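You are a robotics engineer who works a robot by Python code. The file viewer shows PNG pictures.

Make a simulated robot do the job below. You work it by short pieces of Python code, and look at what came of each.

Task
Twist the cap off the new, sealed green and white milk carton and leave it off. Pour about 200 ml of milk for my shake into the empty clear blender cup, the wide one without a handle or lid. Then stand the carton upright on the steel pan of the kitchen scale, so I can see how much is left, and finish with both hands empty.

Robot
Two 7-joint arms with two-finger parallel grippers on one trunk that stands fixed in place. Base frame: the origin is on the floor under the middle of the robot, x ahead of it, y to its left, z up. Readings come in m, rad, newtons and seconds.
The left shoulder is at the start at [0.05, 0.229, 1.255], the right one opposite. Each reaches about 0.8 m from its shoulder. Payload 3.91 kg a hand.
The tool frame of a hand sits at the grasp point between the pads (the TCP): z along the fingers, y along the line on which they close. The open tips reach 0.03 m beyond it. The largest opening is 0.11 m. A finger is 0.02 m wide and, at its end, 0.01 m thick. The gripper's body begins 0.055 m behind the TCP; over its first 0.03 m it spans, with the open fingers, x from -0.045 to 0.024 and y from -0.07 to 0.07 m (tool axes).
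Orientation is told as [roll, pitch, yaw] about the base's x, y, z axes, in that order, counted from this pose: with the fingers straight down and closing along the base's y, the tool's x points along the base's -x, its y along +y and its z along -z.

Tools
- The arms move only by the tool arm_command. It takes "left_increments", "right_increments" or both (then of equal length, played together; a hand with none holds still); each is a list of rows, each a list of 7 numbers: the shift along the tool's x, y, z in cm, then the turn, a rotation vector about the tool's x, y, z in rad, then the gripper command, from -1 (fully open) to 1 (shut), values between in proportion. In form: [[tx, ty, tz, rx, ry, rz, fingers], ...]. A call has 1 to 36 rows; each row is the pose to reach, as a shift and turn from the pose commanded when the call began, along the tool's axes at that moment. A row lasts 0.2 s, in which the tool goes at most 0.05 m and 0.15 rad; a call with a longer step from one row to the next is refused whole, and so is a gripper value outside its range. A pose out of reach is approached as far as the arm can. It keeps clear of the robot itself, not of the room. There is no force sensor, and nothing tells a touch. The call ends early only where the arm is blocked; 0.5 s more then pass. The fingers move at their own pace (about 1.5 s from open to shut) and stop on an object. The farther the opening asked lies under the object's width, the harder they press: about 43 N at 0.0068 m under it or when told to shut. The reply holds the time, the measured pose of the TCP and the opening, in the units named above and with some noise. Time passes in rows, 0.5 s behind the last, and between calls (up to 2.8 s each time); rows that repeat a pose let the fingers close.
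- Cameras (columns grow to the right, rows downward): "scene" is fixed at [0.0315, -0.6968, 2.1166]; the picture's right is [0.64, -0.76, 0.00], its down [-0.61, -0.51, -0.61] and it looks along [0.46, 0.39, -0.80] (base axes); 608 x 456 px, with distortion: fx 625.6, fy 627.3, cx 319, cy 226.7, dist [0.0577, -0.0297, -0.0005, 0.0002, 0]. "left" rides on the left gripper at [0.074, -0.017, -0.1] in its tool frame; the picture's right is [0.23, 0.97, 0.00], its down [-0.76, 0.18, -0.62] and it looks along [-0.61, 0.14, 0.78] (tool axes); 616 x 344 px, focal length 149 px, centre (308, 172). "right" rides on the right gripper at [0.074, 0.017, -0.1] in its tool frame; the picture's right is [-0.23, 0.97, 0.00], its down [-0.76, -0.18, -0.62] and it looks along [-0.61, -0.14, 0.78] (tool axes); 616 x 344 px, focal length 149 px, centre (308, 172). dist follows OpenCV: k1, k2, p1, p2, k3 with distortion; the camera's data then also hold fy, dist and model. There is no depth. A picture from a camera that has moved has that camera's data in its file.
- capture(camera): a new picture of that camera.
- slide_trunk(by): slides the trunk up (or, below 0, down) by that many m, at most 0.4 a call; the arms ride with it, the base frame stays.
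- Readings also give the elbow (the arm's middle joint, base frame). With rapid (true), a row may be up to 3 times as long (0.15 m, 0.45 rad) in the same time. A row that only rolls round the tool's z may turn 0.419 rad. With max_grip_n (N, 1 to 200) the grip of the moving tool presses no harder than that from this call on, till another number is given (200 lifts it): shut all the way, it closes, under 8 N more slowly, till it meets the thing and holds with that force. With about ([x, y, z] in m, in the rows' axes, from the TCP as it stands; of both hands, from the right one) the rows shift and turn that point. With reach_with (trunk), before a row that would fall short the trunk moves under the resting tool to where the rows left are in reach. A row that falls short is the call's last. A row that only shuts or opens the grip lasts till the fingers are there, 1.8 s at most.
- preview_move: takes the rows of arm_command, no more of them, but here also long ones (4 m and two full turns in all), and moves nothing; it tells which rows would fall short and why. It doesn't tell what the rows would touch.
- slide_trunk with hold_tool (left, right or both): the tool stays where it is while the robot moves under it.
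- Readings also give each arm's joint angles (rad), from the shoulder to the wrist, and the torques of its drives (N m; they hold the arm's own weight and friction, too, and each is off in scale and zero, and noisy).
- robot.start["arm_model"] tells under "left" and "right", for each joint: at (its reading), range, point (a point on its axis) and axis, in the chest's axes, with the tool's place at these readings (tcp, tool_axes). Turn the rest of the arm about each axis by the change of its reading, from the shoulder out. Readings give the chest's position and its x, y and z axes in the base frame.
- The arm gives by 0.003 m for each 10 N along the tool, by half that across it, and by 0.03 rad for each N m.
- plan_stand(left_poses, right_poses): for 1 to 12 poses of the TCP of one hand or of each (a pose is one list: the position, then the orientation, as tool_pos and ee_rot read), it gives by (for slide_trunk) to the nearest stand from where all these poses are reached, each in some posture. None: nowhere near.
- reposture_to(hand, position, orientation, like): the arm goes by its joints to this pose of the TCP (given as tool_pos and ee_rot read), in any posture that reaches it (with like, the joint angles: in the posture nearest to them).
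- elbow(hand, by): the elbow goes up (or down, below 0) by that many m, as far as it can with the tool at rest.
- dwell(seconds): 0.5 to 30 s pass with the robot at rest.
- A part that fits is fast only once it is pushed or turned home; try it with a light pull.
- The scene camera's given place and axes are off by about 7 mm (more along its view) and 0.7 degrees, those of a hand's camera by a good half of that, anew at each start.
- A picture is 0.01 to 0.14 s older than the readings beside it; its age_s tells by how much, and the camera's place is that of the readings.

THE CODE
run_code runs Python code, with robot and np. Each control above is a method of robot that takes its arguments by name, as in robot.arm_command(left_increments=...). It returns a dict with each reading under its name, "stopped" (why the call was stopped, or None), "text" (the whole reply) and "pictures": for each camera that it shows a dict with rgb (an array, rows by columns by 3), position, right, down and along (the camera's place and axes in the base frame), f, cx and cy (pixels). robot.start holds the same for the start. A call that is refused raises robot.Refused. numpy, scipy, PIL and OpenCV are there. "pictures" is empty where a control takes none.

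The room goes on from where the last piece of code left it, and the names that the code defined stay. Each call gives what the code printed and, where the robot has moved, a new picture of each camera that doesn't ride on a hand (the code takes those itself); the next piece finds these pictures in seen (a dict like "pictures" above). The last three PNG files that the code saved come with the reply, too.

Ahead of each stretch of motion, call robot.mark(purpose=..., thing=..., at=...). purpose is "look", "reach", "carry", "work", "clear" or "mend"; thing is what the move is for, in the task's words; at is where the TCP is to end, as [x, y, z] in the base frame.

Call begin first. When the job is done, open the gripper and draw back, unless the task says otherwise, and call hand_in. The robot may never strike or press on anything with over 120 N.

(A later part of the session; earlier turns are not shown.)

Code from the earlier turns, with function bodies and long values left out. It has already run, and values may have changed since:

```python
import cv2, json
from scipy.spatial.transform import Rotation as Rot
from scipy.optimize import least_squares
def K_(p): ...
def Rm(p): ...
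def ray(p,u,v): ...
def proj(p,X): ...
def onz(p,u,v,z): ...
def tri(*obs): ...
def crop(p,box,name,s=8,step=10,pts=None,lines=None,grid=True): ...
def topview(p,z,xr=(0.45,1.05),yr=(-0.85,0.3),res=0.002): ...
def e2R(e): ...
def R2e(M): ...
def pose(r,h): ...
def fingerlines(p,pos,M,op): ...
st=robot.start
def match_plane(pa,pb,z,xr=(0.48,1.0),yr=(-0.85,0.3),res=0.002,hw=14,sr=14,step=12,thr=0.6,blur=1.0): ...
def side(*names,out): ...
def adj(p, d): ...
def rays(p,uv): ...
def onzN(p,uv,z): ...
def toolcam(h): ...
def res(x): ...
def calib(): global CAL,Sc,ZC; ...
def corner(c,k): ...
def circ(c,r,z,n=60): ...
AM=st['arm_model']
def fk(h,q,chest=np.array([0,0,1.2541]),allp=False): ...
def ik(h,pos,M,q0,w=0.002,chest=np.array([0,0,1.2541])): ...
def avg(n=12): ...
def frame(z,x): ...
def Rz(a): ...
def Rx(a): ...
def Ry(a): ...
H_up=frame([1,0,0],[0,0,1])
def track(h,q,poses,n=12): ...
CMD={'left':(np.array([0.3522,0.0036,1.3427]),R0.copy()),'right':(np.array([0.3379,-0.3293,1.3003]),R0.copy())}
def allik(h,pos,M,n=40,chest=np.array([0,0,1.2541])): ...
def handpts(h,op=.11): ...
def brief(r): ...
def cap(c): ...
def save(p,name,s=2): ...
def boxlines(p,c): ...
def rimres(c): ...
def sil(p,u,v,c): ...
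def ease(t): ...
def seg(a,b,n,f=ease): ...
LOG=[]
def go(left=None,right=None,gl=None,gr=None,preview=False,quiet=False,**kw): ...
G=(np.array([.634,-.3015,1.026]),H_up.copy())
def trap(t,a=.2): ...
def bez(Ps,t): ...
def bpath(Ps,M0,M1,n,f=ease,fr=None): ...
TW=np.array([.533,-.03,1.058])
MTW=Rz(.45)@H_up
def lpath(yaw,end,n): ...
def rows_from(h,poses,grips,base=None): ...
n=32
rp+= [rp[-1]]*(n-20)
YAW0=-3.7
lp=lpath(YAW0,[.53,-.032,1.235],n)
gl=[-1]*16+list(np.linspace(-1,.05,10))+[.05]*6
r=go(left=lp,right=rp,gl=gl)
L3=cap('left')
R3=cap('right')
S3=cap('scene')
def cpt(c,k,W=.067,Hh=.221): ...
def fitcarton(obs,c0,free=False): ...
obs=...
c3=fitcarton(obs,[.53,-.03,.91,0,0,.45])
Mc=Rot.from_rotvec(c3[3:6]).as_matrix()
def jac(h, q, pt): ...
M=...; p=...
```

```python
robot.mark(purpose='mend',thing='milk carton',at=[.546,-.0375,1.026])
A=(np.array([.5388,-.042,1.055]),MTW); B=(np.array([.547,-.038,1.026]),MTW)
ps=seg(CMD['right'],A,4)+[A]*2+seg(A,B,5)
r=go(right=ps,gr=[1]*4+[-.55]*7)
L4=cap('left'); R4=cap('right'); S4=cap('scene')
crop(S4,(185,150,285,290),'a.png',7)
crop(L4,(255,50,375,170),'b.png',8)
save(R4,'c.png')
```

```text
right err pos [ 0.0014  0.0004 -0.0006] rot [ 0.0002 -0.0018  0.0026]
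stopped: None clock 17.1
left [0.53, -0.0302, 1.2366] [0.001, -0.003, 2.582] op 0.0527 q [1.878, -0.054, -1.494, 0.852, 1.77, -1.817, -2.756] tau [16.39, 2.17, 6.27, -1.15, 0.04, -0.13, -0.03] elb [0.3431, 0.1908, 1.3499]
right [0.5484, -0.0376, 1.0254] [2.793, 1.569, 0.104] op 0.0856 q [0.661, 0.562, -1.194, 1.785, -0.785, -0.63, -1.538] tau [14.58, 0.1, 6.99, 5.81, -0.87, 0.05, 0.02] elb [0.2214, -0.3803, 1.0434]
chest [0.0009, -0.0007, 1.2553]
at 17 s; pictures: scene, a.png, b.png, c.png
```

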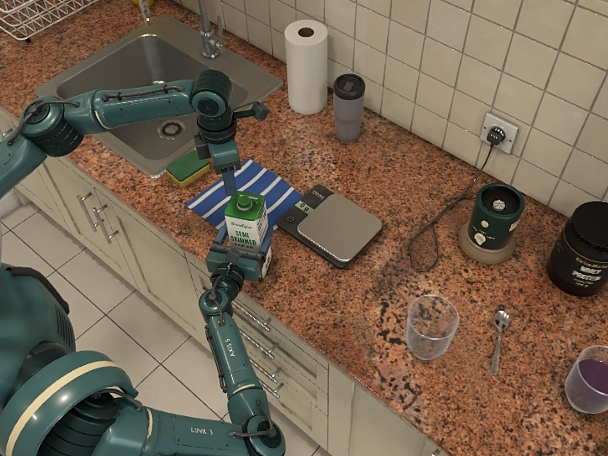

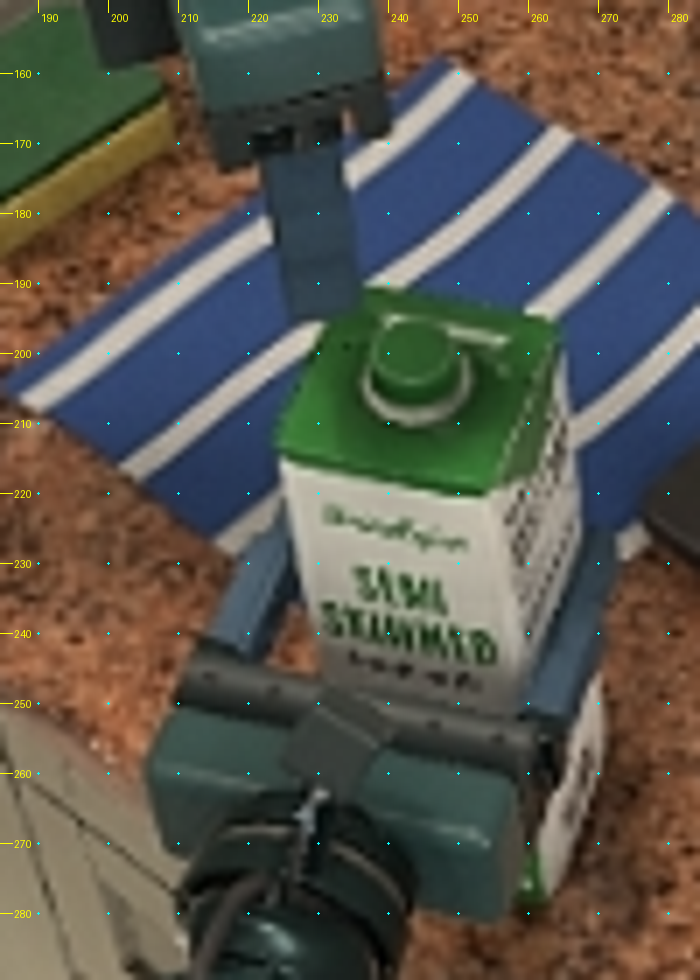

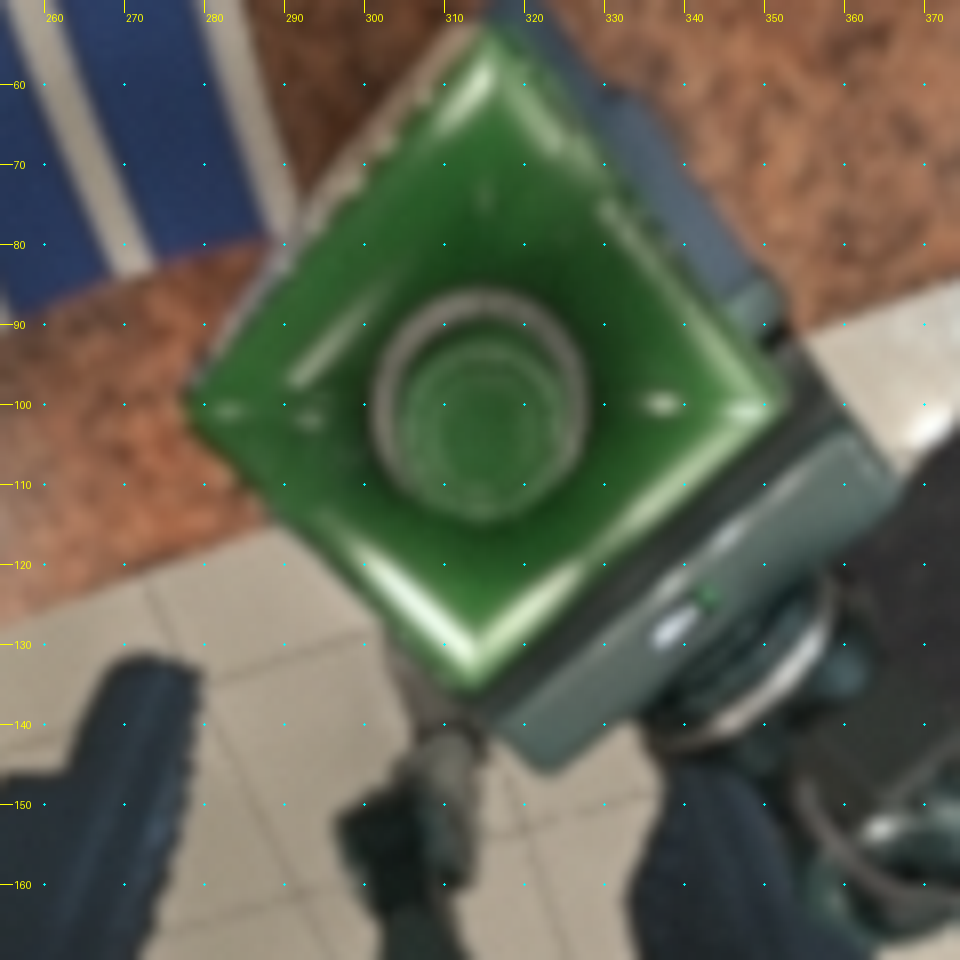

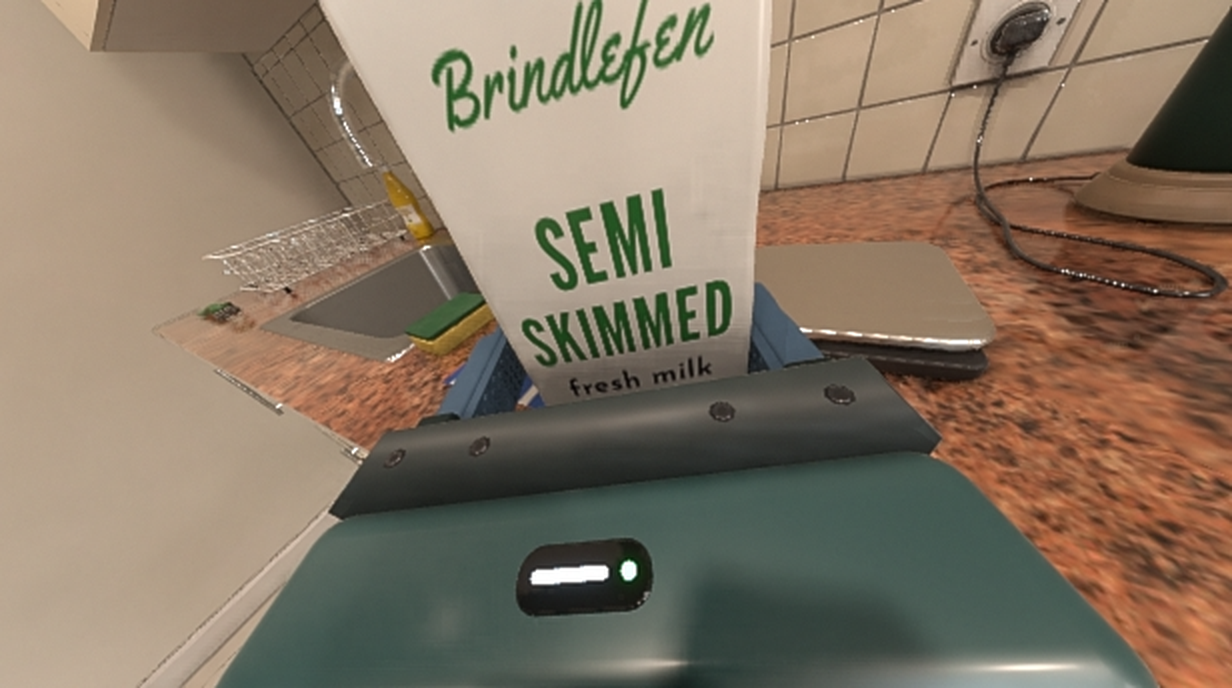

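```python
TAU_EMPTY2=np.array(r['right_joint torques'])
obs=[(S4,{(-1,-1,1):(253.7,220),(-1,1,1):(223.5,213),(1,1,1):(235.5,190.5),(1,-1,1):(264.8,195.5),(-1,-1,0):(262,278.5)}),
     (L4,{(1,-1,1):(316,51.5),(1,1,1):(276.8,100),(-1,1,1):(313,136.7),(-1,-1,1):(353.7,99.5)})]
c4=fitcarton(obs,[.55,-.04,.91,0,0,.45],True)
p,M=pose(r,'right'); Mc=Rot.from_rotvec(c4[3:6]).as_matrix()
print('tcp in carton',Mc.T@(p-c4[:3])); print('tool axes in carton',Mc.T@M)
print('cap',tri((S4,243.3,199.8),(L4,314.7,103.5)))
print('top centre',onz(L4,314.7,100.3,1.131))
# carton edges in the right camera, at the height of the pads
for uv in [(180,25),(215,88),(250,160),(270,198),(385,5),(382,80),(378,140),(374,187)]:
    o,d=ray(R4,*uv); ot=M.T@(o-p); dt=M.T@d; t=(-.036-ot[2])/dt[2]; print(uv,(ot+t*dt).round(4))
```

```text
pose [ 0.5432 -0.0527  0.9235 -0.0188  0.0334  0.4553  0.0663  0.2064] axis [0.028  0.0256 0.9993] res [ 0.6 -0.6 -0.4  0.3 -1.6 -0.5 -0.6  0.3 -0.2  0.   0.3 -0.7  0.2 -0.4  0.8 -0.9 -0.5  0.9]
bottom corners z [array([ 0.5279, -0.0975,  0.925 ]), array([ 0.4984, -0.0373,  0.9243]), array([ 0.588 , -0.068 ,  0.9226]), array([ 0.5585, -0.0079,  0.9219])]
top centre [ 0.5494 -0.047   1.1443]
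tcp in carton [0.0076 0.0101 0.1024]
tool axes in carton [[-0.0381 -0.0026  0.9993]
 [-0.0101 -0.9999 -0.003 ]
 [ 0.9992 -0.0102  0.0381]]
cap (array([ 0.5491, -0.0469,  1.1441]), [array([-0.2, -0. ]), array([ 0.2, -0.4])])
top centre [ 0.549  -0.0471  1.131 ]
(180, 25) [ 0.0874 -0.019  -0.036 ]
(215, 88) [ 0.07   -0.0188 -0.036 ]
(250, 160) [ 0.0372 -0.0209 -0.036 ]
(270, 198) [ 0.0078 -0.0219 -0.036 ]
(385, 5) [ 0.0778  0.0416 -0.036 ]
(382, 80) [ 0.0586  0.0422 -0.036 ]
(378, 140) [ 0.034   0.0423 -0.036 ]
(374, 187) [ 0.0028  0.0419 -0.036 ]
at 17 s; pictures: none, as the robot has not moved
```

```python
B2=(np.array([.5505,-.0462,1.024]),MTW)
r=go(right=seg(CMD['right'],B2,3),gr=-.55,quiet=True)
r=go(right=[B2],gr=1,max_grip_n=200)
R5=cap('right'); pG,MG=pose(r,'right')
B3=(B2[0]+[0,0,.014],MTW)
r=go(right=seg(B2,B3,3))
R6=cap('right')
def carton_shift(Ra,Rb,box=(240,20,350,195)):
    # shift of the carton's print between two right-camera pictures, on the plane of its front face, in tool axes
    tc=adj(toolcam('right'),CAL['right'])
    xs=np.arange(.085,.005,-.0005); ys=np.arange(-.03,.03,.0005); X,Y=np.meshgrid(xs,ys,indexing='ij')
    uv=proj(tc,np.c_[X.ravel(),Y.ravel(),np.full(X.size,-.037)]).reshape(*X.shape,2).astype('f4')
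    A,B=[cv2.cvtColor(cv2.remap(p['rgb'],uv[...,0],uv[...,1],cv2.INTER_LINEAR),cv2.COLOR_RGB2GRAY).astype('f4') for p in (Ra,Rb)]
    W=np.eye(2,3,dtype='f4'); 
    try:
        cc,W=cv2.findTransformECC(A,B,W,cv2.MOTION_AFFINE,(3,200,1e-6),None,5)
        c=np.array([60,140,1.]); d=W@c-c[:2]; return 'cc %.3f down %.2f mm, along y %.2f mm, roll %.4f, scale %.3f %.3f'%(cc,d[1]*.5,d[0]*.5,(W[1,0]-W[0,1])/2,W[0,0],W[1,1])
    except Exception as e: return 'no fit'
print(carton_shift(R5,R6))
save(R5,'a.png'); save(R6,'b.png')
```

```text
right err pos [-0.0017 -0.0003 -0.0002] rot [ 0.0027 -0.0009 -0.0006]
stopped: None clock 19.2
left [0.53, -0.0302, 1.2367] [0.001, -0.003, 2.582] op 0.0527 q [1.878, -0.054, -1.494, 0.852, 1.77, -1.817, -2.756] tau [16.09, 2.36, 6.23, -1.26, 0.02, -0.11, -0.03] elb [0.3431, 0.1908, 1.3499]
right [0.5488, -0.0465, 1.0238] [-2.333, 1.568, 1.258] op 0.0666 q [0.656, 0.579, -1.183, 1.782, -0.798, -0.611, -1.518] tau [14.77, 0.47, 6.63, 5.78, -0.83, -0.01, -0.02] elb [0.2156, -0.3841, 1.0473]
chest [0.0009, -0.0007, 1.2554]
right err pos [ 0.0006  0.     -0.0005] rot [0.0015 0.0009 0.0024]
stopped: None clock 20.2
left [0.5304, -0.0303, 1.2366] [0.001, -0.003, 2.582] op 0.0527 q [1.878, -0.054, -1.494, 0.852, 1.77, -1.817, -2.758] tau [16.05, 1.94, 6.42, -1.15, 0.05, -0.09, 0.0] elb [0.3431, 0.1908, 1.3499]
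right [0.5511, -0.0462, 1.0375] [-1.483, 1.569, 2.111] op 0.0666 q [0.686, 0.593, -1.192, 1.817, -0.735, -0.632, -1.559] tau [18.57, 0.19, 8.87, 7.54, -1.68, 0.09, 0.0] elb [0.2274, -0.385, 1.0546]
chest [0.0013, -0.0008, 1.2554]
cc 0.997 down -0.00 mm, along y 0.00 mm, roll -0.0011, scale 0.999 0.999
at 20 s; pictures: scene, a.png, b.png
```

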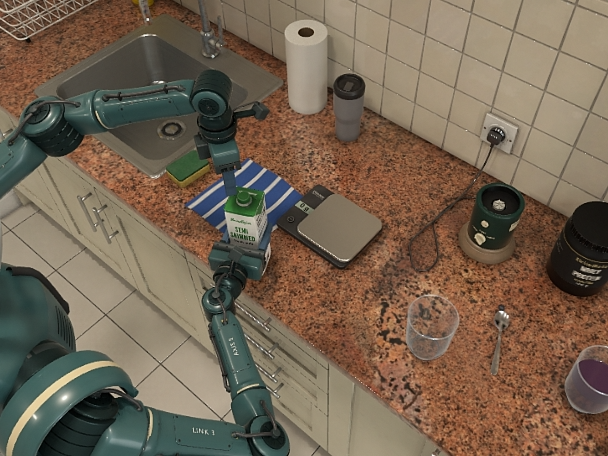

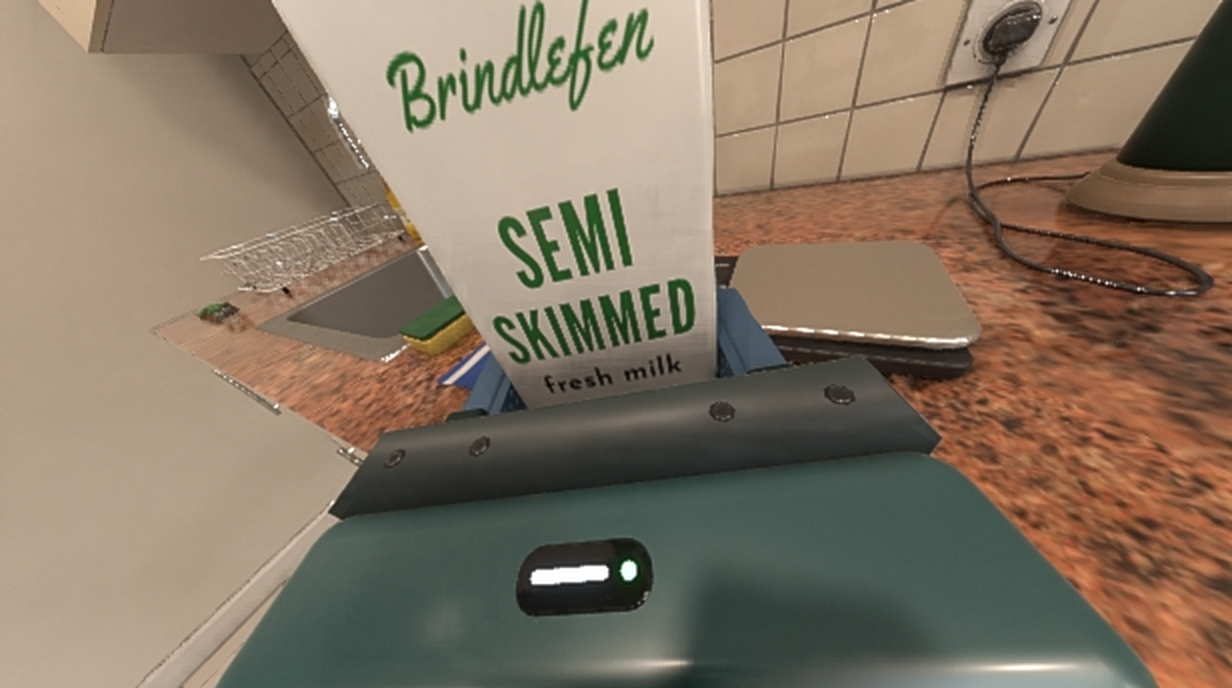

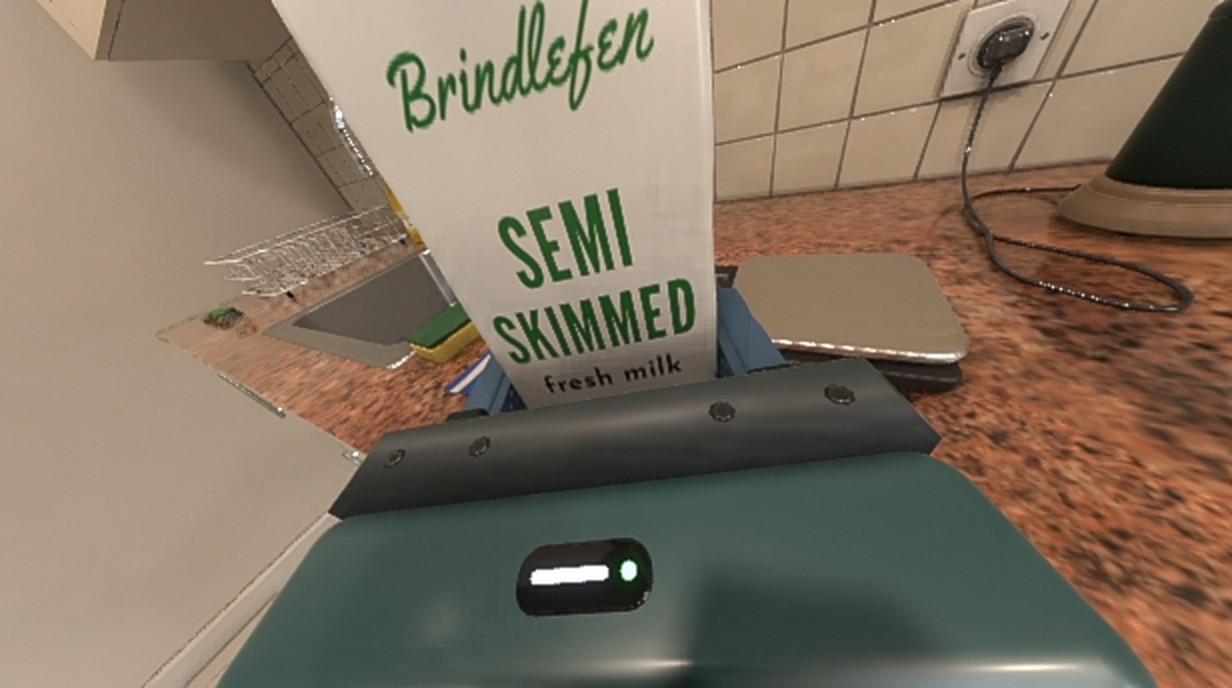

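```python
L6=cap('left'); S6=cap('scene')
crop(S6,(215,175,275,230),'a.png',14,step=5)
crop(L6,(270,45,360,145),'b.png',10,step=5,lines=[proj(L6,circ([.549,-.047],.0125,1.158)),proj(L6,circ([.549,-.047],.017,1.146))])
```

```text
at 20 s; pictures: a.png, b.png
```

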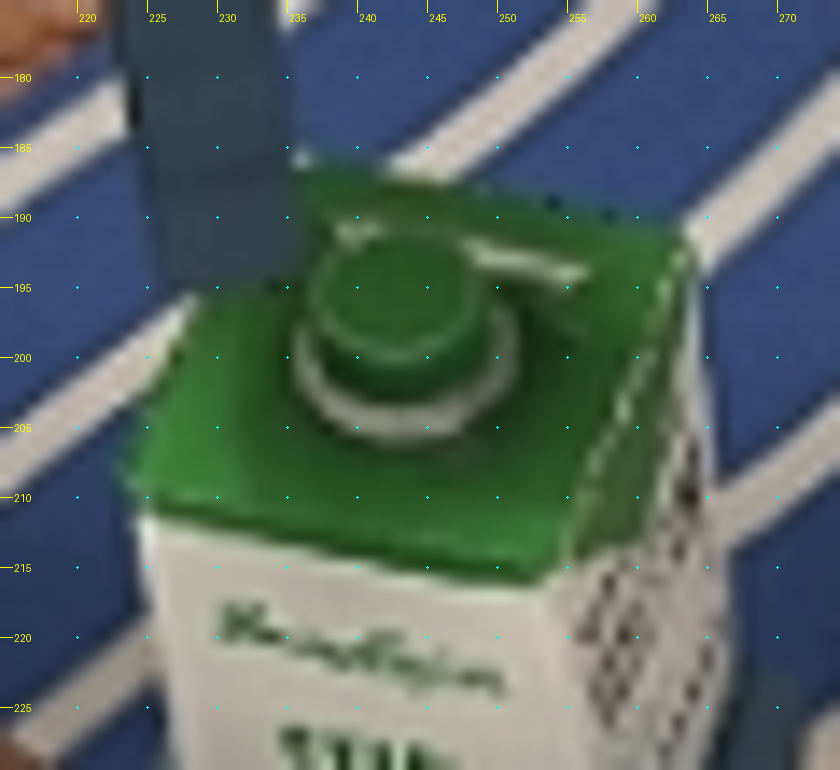

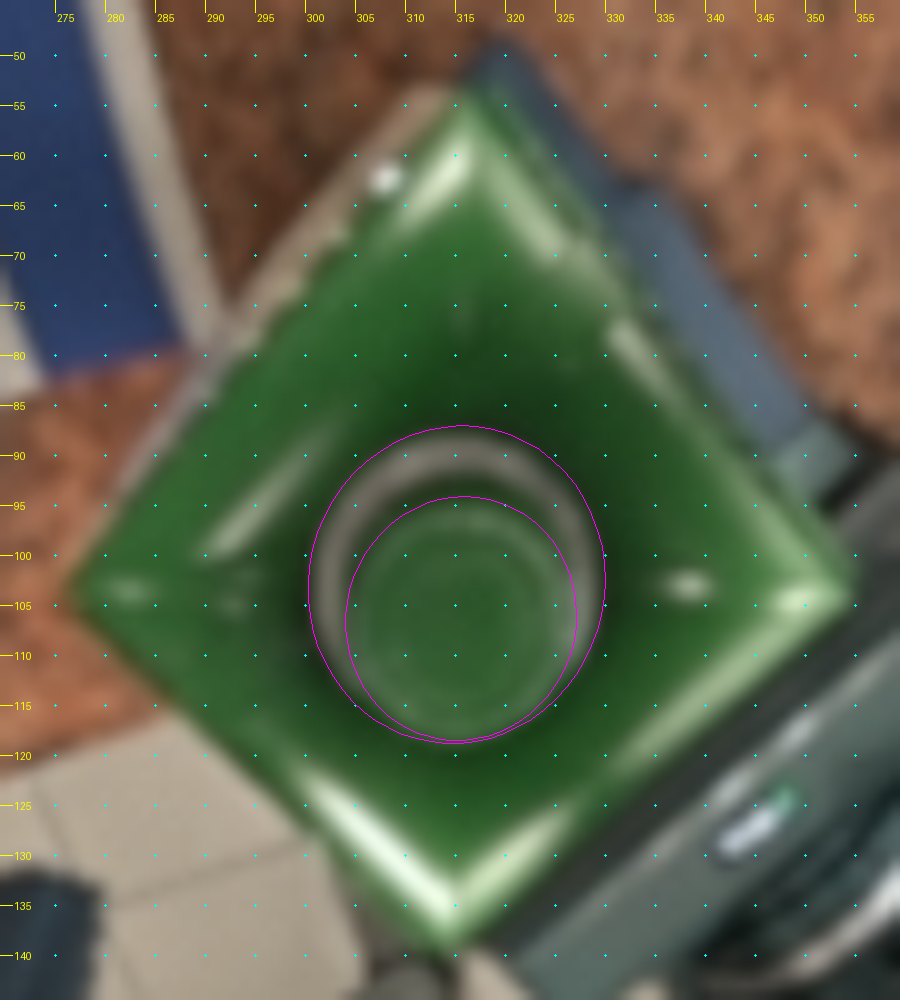

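```python
print(tri((S6,242.9,195.5),(L6,315.3,106.8)))
CAPXY=np.array([.5488,-.0468])
robot.mark(purpose='reach',thing='cap of the milk carton',at=[*CAPXY,1.178])
ML=CMD['left'][1]; off=np.array([0.0003,0.0013,0.001])
tgt=np.array([*CAPXY,1.178])-off
r=go(left=bpath([CMD['left'][0],[tgt[0],tgt[1],1.222],tgt],ML,ML,6))
L7=cap('left'); S7=cap('scene'); R7=cap('right'); print(carton_shift(R5,R7))
p,M=pose(r,'left')
crop(L7,(255,95,370,200),'a.png',9,step=5,lines=[proj(L7,circ(p,.0125,1.158)),proj(L7,circ(p,.017,1.146))]+fingerlines(L7,p,M,r['left_opening']))
crop(S7,(215,165,275,230),'b.png',14,step=5)
```

```text
(array([ 0.5495, -0.0472,  1.1575]), [array([-0.3, -0. ]), array([ 0.3, -0.5])])
left err pos [0.0012 0.0004 0.0003] rot [ 0.0007  0.0031 -0.0012]
stopped: None clock 22.0
left [0.5497, -0.0477, 1.1773] [0.001, -0.003, 2.582] op 0.0527 q [1.78, -0.124, -1.553, 0.759, 1.723, -1.717, -2.805] tau [16.23, 2.44, 6.22, -0.84, 0.06, -0.17, -0.01] elb [0.3473, 0.1723, 1.3219]
right [0.5509, -0.0459, 1.0376] [-2.473, 1.57, 1.117] op 0.0666 q [0.681, 0.59, -1.189, 1.812, -0.745, -0.628, -1.553] tau [18.09, -0.31, 8.69, 7.49, -1.48, -0.06, -0.05] elb [0.224, -0.3888, 1.0526]
chest [0.0023, -0.0004, 1.2568]
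cc 0.996 down -0.04 mm, along y 0.00 mm, roll -0.0007, scale 0.999 0.999
at 22 s; pictures: scene, a.png, b.png
```

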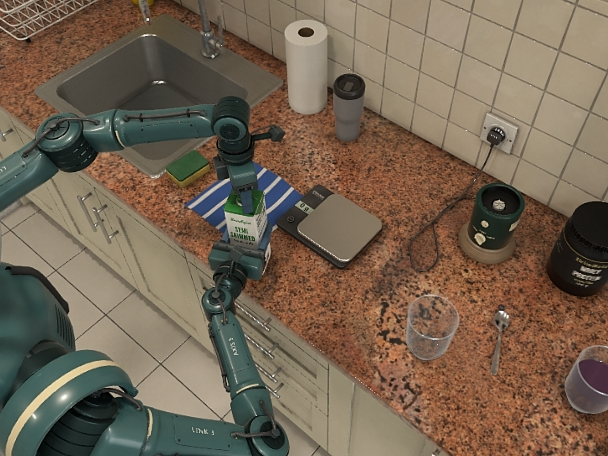

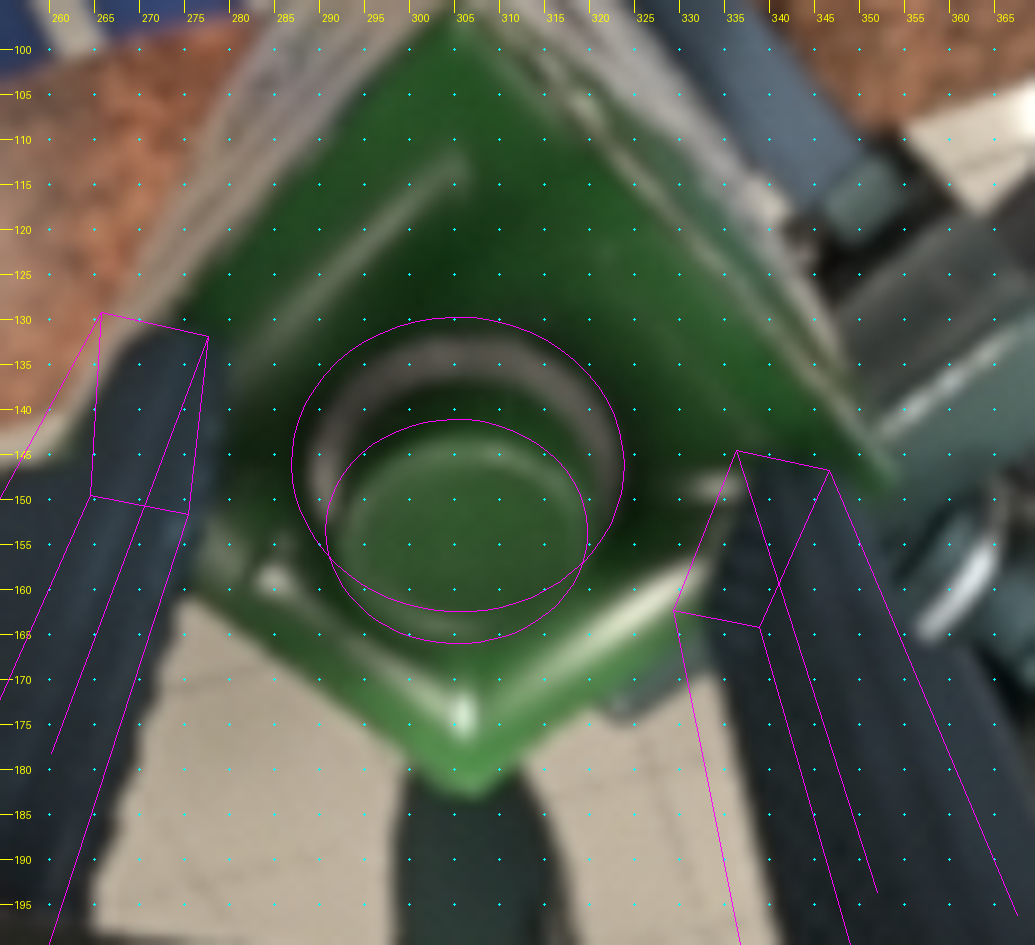

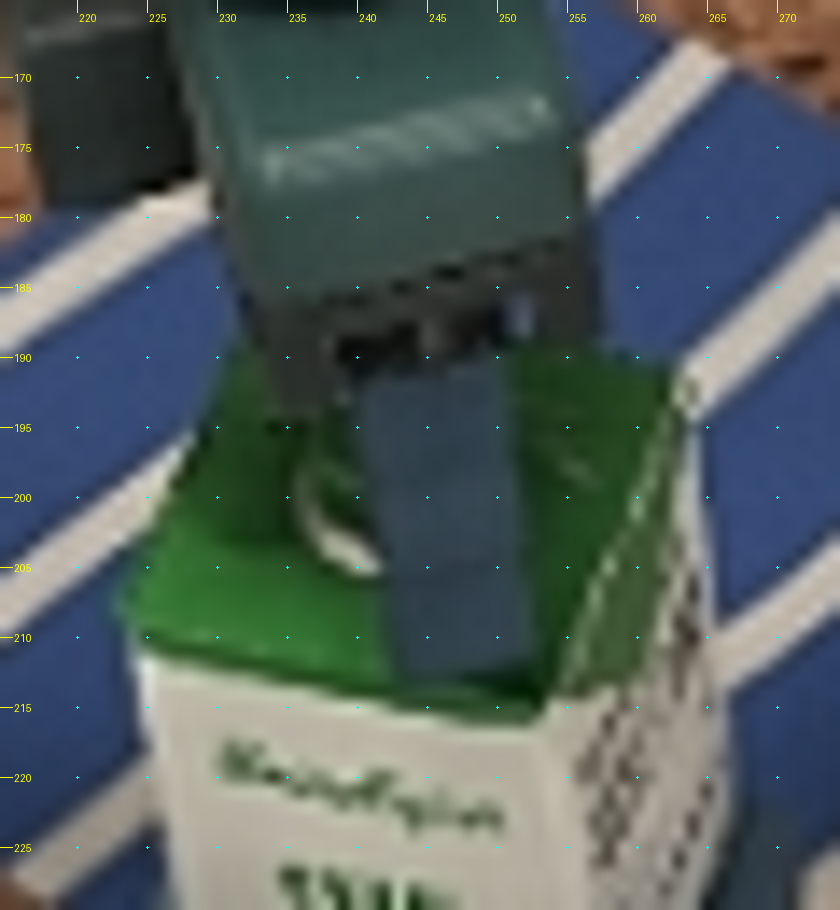

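```python
robot.mark(purpose='work',thing='cap of the milk carton',at=[*CAPXY,1.181])
T0=(CMD['left'][0]+[-.0004,.0006,0],CMD['left'][1].copy())
r=go(left=[T0],gl=1)
L8=cap('left')
PITCH=0.0004
def tw(a): return (T0[0]+[0,0,PITCH*a],Rz(a)@T0[1])
r=go(left=[tw(a) for a in (.05,.15,.29,.43,.57,.71,.85,.99)])
L9=cap('left'); R9=cap('right'); print(carton_shift(R5,R9))
crop(L8,(255,95,370,200),'/tmp/1.png',6,grid=False); crop(L9,(255,95,370,200),'/tmp/2.png',6,grid=False); side('/tmp/1.png','/tmp/2.png',out='a.png')
print(r['text'])
```

```text
left err pos [0.0018 0.001  0.0003] rot [-0.001   0.0041 -0.0012]
stopped: None clock 22.9
left [0.5499, -0.0465, 1.1773] [0.003, -0.003, 2.582] op 0.0261 q [1.78, -0.119, -1.55, 0.764, 1.723, -1.719, -2.803] tau [16.16, 1.32, 6.04, -1.25, 0.02, -0.15, -0.06] elb [0.3493, 0.171, 1.3233]
right [0.5511, -0.046, 1.0375] [-1.764, 1.569, 1.826] op 0.0666 q [0.681, 0.59, -1.19, 1.812, -0.744, -0.628, -1.553] tau [19.12, 0.11, 8.55, 7.37, -1.57, -0.01, -0.04] elb [0.224, -0.3888, 1.0526]
chest [0.0024, -0.0004, 1.2567]
left err pos [ 0.0007 -0.0001 -0.0006] rot [0.0024 0.0044 0.003 ]
stopped: None clock 24.9
left [0.5488, -0.0476, 1.1768] [-0.004, -0.003, -2.707] op 0.0259 q [1.791, -0.126, -1.567, 0.756, 1.74, -1.716, -1.815] tau [16.34, 1.53, 5.98, -0.56, 0.13, 0.15, 0.01] elb [0.3474, 0.1709, 1.323]
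right [0.5509, -0.0463, 1.0374] [-1.77, 1.566, 1.821] op 0.0666 q [0.681, 0.592, -1.189, 1.815, -0.74, -0.634, -1.553] tau [18.38, -0.55, 8.83, 8.37, -1.94, 0.31, -0.33] elb [0.2239, -0.3858, 1.0507]
chest [-0.0001, -0.0001, 1.255]
cc 0.996 down -0.03 mm, along y 0.00 mm, roll -0.0010, scale 0.998 0.999
clock: 24.9
left_tool_pos: [0.5488, -0.0476, 1.1768]
left_ee_rot: [-0.004, -0.003, -2.707]
left_opening: 0.0259
left_joint angles: [1.791, -0.126, -1.567, 0.756, 1.74, -1.716, -1.815]
left_joint torques: [16.34, 1.53, 5.98, -0.56, 0.13, 0.15, 0.01]
left_elbow: [0.3474, 0.1709, 1.323]
right_tool_pos: [0.5509, -0.0463, 1.0374]
right_ee_rot: [-1.77, 1.566, 1.821]
right_opening: 0.0666
right_joint angles: [0.681, 0.592, -1.189, 1.815, -0.74, -0.634, -1.553]
right_joint torques: [18.38, -0.55, 8.83, 8.37, -1.94, 0.31, -0.33]
right_elbow: [0.2239, -0.3858, 1.0507]
left joints allow a turn about the tool's z of: [1.047, -4.887]
trunk travel left (down, up): [-0.475, 0.028]
chest position: [-0.0001, -0.0001, 1.255]
chest axes: [[1.0, 0.0, -0.0004], [0.0, 1.0, 0.0001], [0.0004, -0.0001, 1.0]]
at 25 s; pictures: scene, 1.png, 2.png, a.png
```

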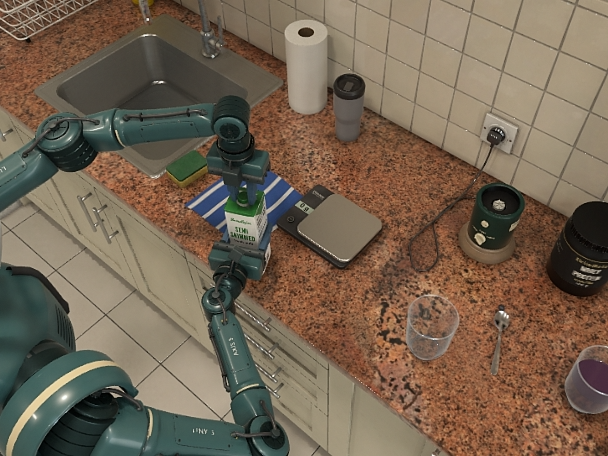

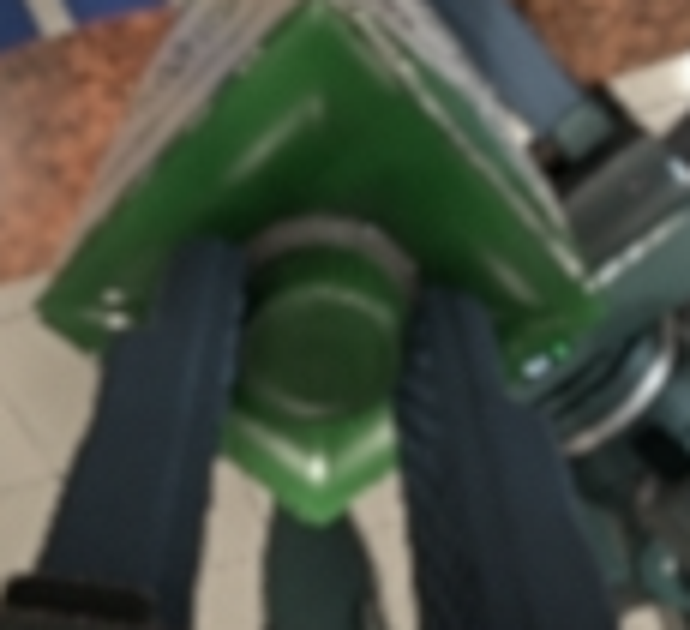

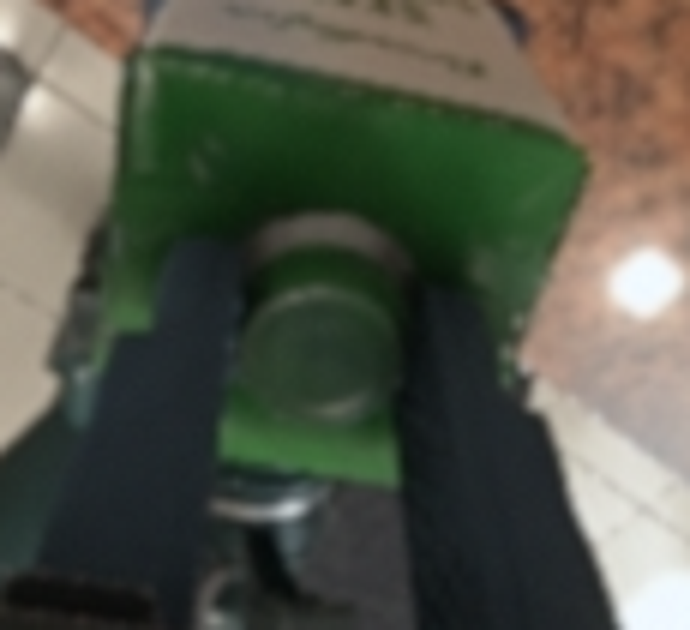

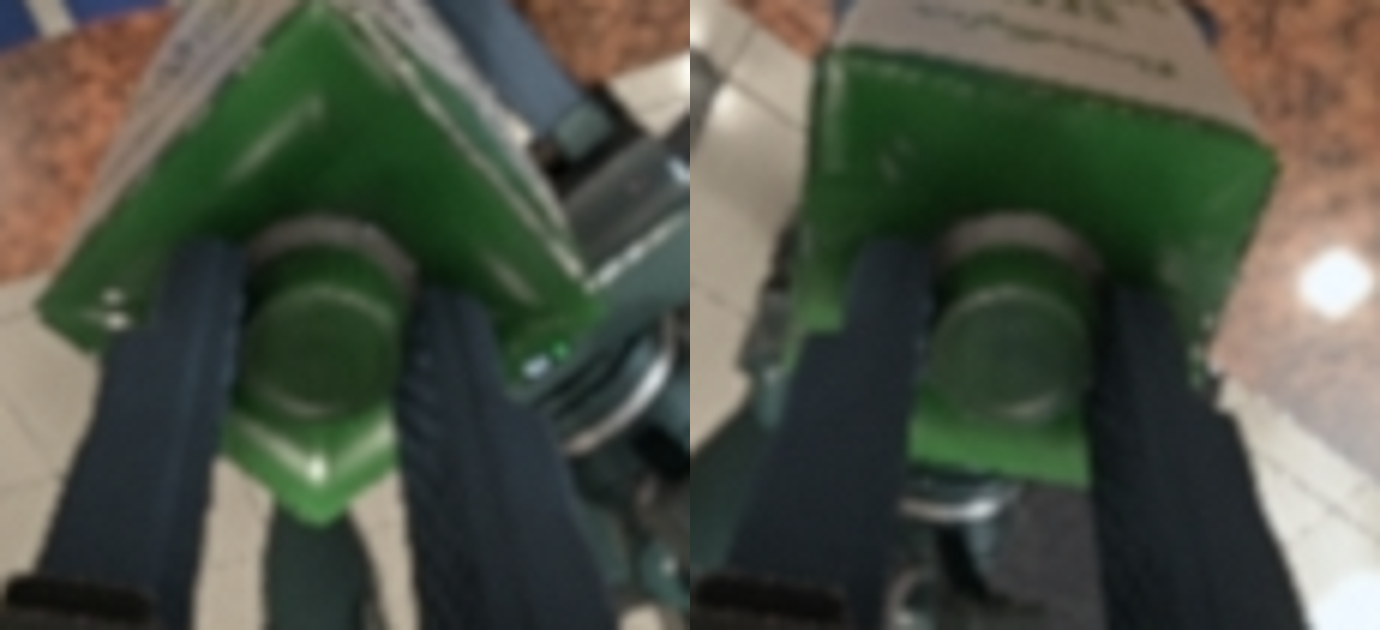

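```python
A1=5.72
n=17
angs=[.99+(A1-.99)*trap(t,.15) for t in np.linspace(0,1,n+1)[1:]]; print(np.diff(angs).max())
try:
    r=go(left=[tw(a) for a in angs])
except robot.Refused as e:
    print('refused',e)
    p0=CMD['left'][0].copy()
    r=go(left=[(p0,tw(a)[1]) for a in angs])
L10=cap('left'); R10=cap('right'); S10=cap('scene'); print(carton_shift(R5,R10))
crop(L10,(255,95,370,200),'a.png',7,grid=False); crop(S10,(215,165,275,230),'b.png',12,step=5)
print(r['text'])
```

```text
0.32733564013840954
left err pos [-0.0007  0.001   0.0011] rot [ 0.0008 -0.004   0.004 ]
stopped: None clock 28.7
left [0.5474, -0.0465, 1.1804] [-0.004, 0.001, 2.024] op 0.0259 q [1.904, -0.129, -1.824, 0.775, 2.007, -1.606, 2.894] tau [15.53, 1.58, 6.62, -1.61, 0.39, 0.01, 0.0] elb [0.3401, 0.1725, 1.3479]
right [0.5508, -0.0462, 1.0375] [-2.297, 1.567, 1.29] op 0.0666 q [0.681, 0.592, -1.189, 1.815, -0.742, -0.634, -1.557] tau [19.53, -0.59, 9.37, 8.18, -2.07, 0.23, -0.08] elb [0.2239, -0.3858, 1.0507]
chest [-0.0001, 0.0, 1.2547]
cc 0.996 down 0.00 mm, along y -0.00 mm, roll -0.0008, scale 0.999 0.999
clock: 28.7
left_tool_pos: [0.5474, -0.0465, 1.1804]
left_ee_rot: [-0.004, 0.001, 2.024]
left_opening: 0.0259
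left_joint angles: [1.904, -0.129, -1.824, 0.775, 2.007, -1.606, 2.894]
left_joint torques: [15.53, 1.58, 6.62, -1.61, 0.39, 0.01, 0.0]
left_elbow: [0.3401, 0.1725, 1.3479]
right_tool_pos: [0.5508, -0.0462, 1.0375]
right_ee_rot: [-2.297, 1.567, 1.29]
right_opening: 0.0666
right_joint angles: [0.681, 0.592, -1.189, 1.815, -0.742, -0.634, -1.557]
right_joint torques: [19.53, -0.59, 9.37, 8.18, -2.07, 0.23, -0.08]
right_elbow: [0.2239, -0.3858, 1.0507]
left joints allow a turn about the tool's z of: [5.934, -0.175]
trunk travel left (down, up): [-0.475, 0.028]
chest position: [-0.0001, 0.0, 1.2547]
chest axes: [[1.0, 0.0, -0.0004], [0.0, 1.0, 0.0], [0.0004, 0.0, 1.0]]
at 29 s; pictures: scene, a.png, b.png
```

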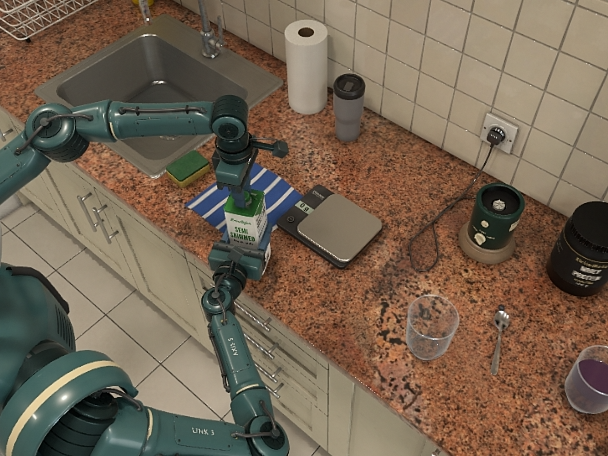

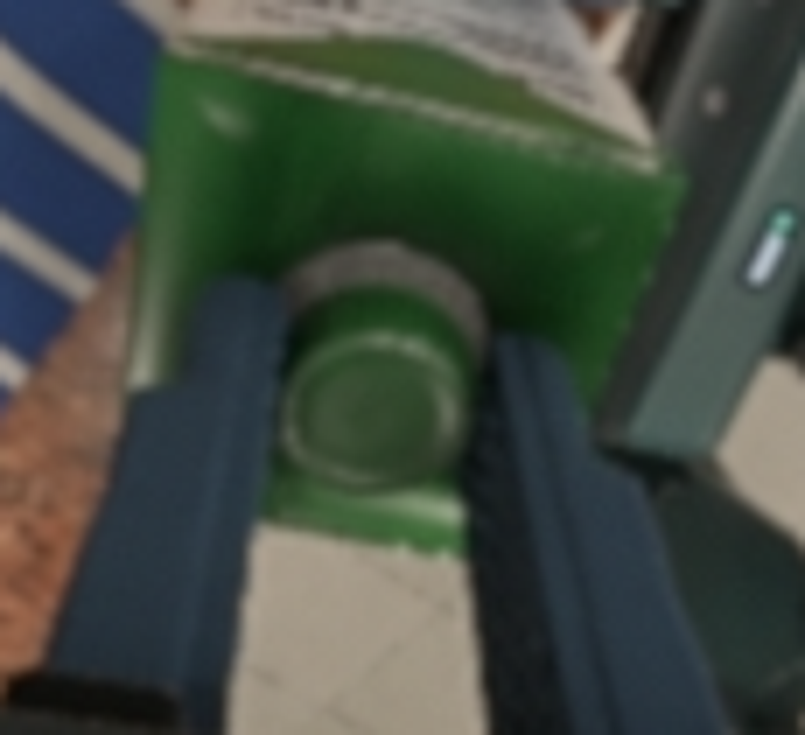

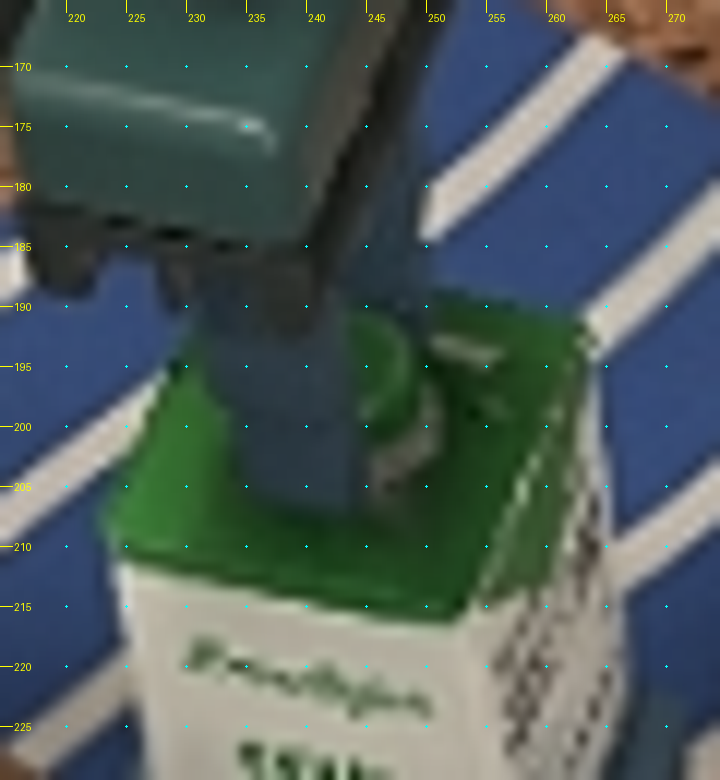

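```python
c0=CMD['left']
r=go(left=seg(c0,(c0[0]+[0,0,.004],c0[1]),2))
L11=cap('left'); R11=cap('right'); S11=cap('scene'); print(carton_shift(R5,R11))
crop(L10,(255,95,370,200),'/tmp/1.png',6,grid=False); crop(L11,(255,95,370,200),'/tmp/2.png',6,grid=False)
crop(S11,(215,165,275,230),'b.png',12,step=5); side('/tmp/1.png','/tmp/2.png',out='a.png')
```

```text
left err pos [-0.0001 -0.0002  0.0007] rot [ 0.0004 -0.0054  0.001 ]
stopped: None clock 29.5
left [0.548, -0.0477, 1.184] [-0.005, 0.002, 2.021] op 0.0259 q [1.909, -0.131, -1.82, 0.77, 2.007, -1.613, 2.889] tau [16.77, 1.66, 6.37, -2.24, 0.31, -0.04, -0.08] elb [0.3379, 0.1712, 1.3509]
right [0.5489, -0.0477, 1.0372] [-2.29, 1.568, 1.3] op 0.0666 q [0.684, 0.592, -1.19, 1.817, -0.737, -0.635, -1.56] tau [18.58, 0.23, 8.16, 7.06, -1.56, 0.14, -0.13] elb [0.2243, -0.3873, 1.0502]
chest [-0.0002, -0.0001, 1.2547]
cc 0.996 down -0.00 mm, along y -0.00 mm, roll -0.0008, scale 0.999 0.999
at 30 s; pictures: scene, 2.png, b.png, a.png
```

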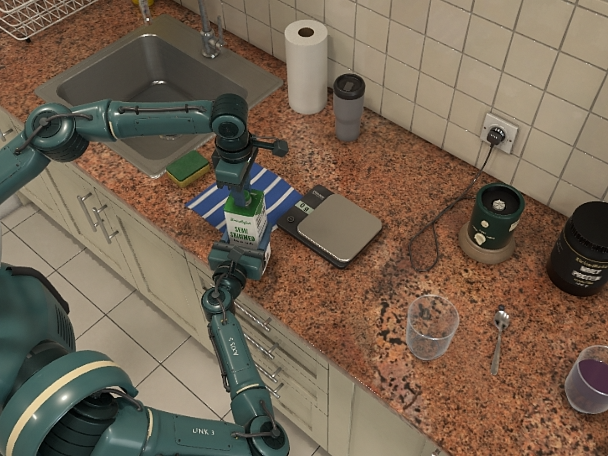

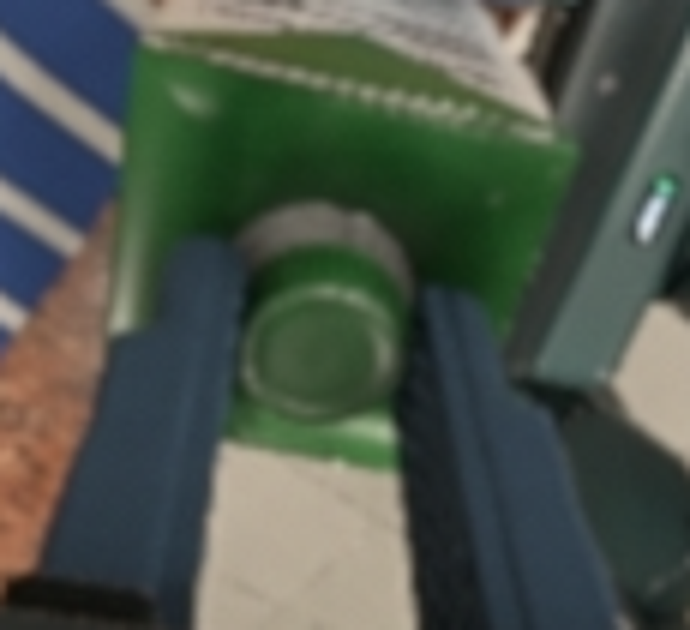

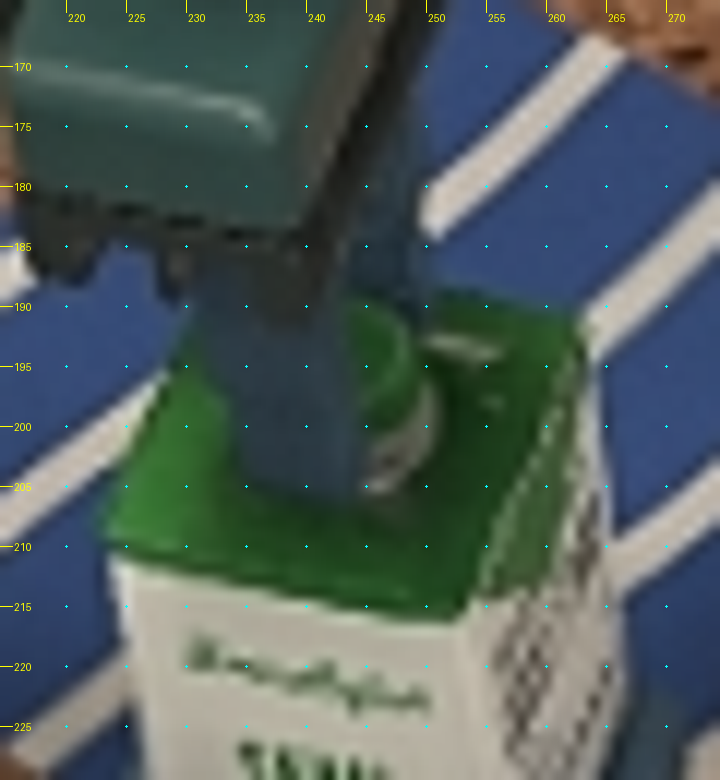

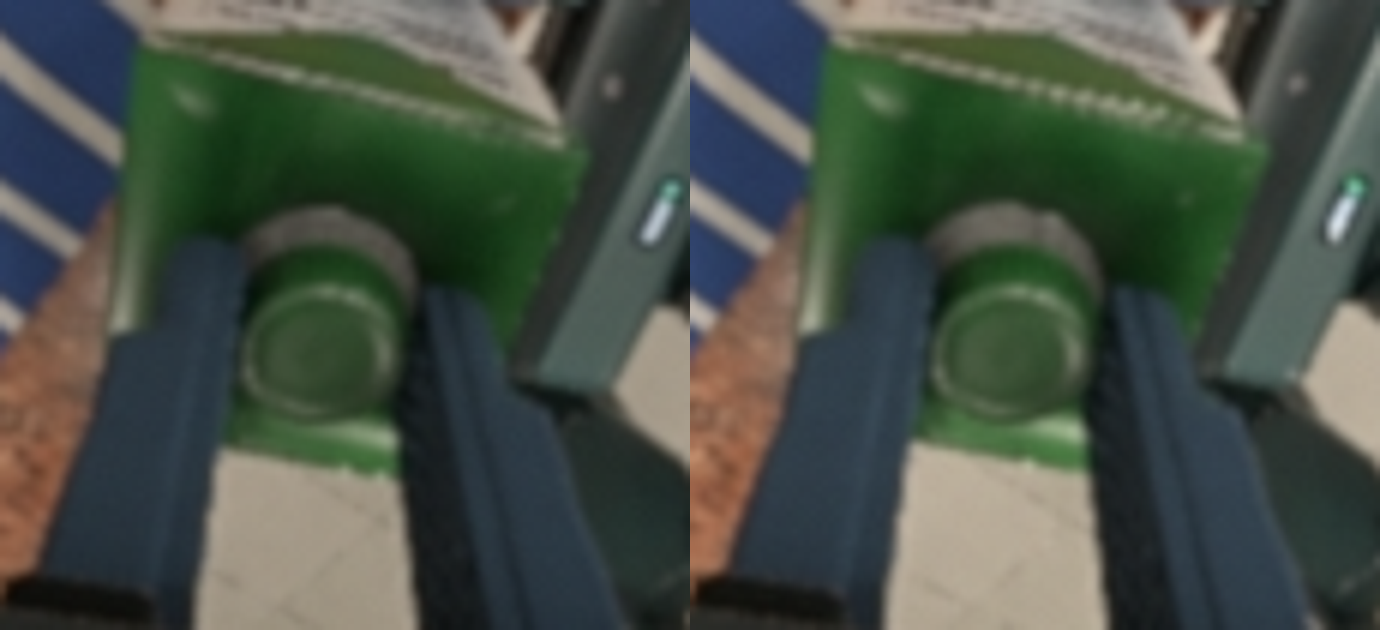

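```python
robot.mark(purpose='carry',thing='cap of the milk carton',at=[.545,-.045,.941])
c0=CMD['left']
r=go(left=seg(c0,(c0[0]+[-.004,.003,.04],c0[1]),4))
L12=cap('left'); R12=cap('right'); S12=cap('scene'); print(carton_shift(R5,R12))
crop(L12,(255,70,370,190),'a.png',8,grid=False,lines=[proj(L12,circ([.548,-.048],.0105,1.156))])
crop(S12,(215,165,275,230),'b.png',12,step=5)
```

```text
left err pos [0.0002 0.0008 0.0023] rot [-0.0005 -0.0036  0.001 ]
stopped: None clock 30.7
left [0.5443, -0.0437, 1.2256] [-0.003, 0.002, 2.021] op 0.0259 q [1.963, -0.14, -1.777, 0.721, 2.018, -1.693, 2.869] tau [16.14, 3.52, 5.49, -2.37, 0.04, -0.15, -0.09] elb [0.335, 0.167, 1.3672]
right [0.5495, -0.0456, 1.0377] [0.396, 1.564, -2.298] op 0.0666 q [0.688, 0.592, -1.196, 1.817, -0.726, -0.639, -1.567] tau [17.82, 0.06, 8.78, 7.4, -1.61, 0.05, -0.02] elb [0.2258, -0.3868, 1.0532]
chest [-0.0001, -0.0001, 1.2547]
cc 0.996 down -0.00 mm, along y -0.00 mm, roll -0.0008, scale 0.999 1.000
at 31 s; pictures: scene, a.png, b.png
```

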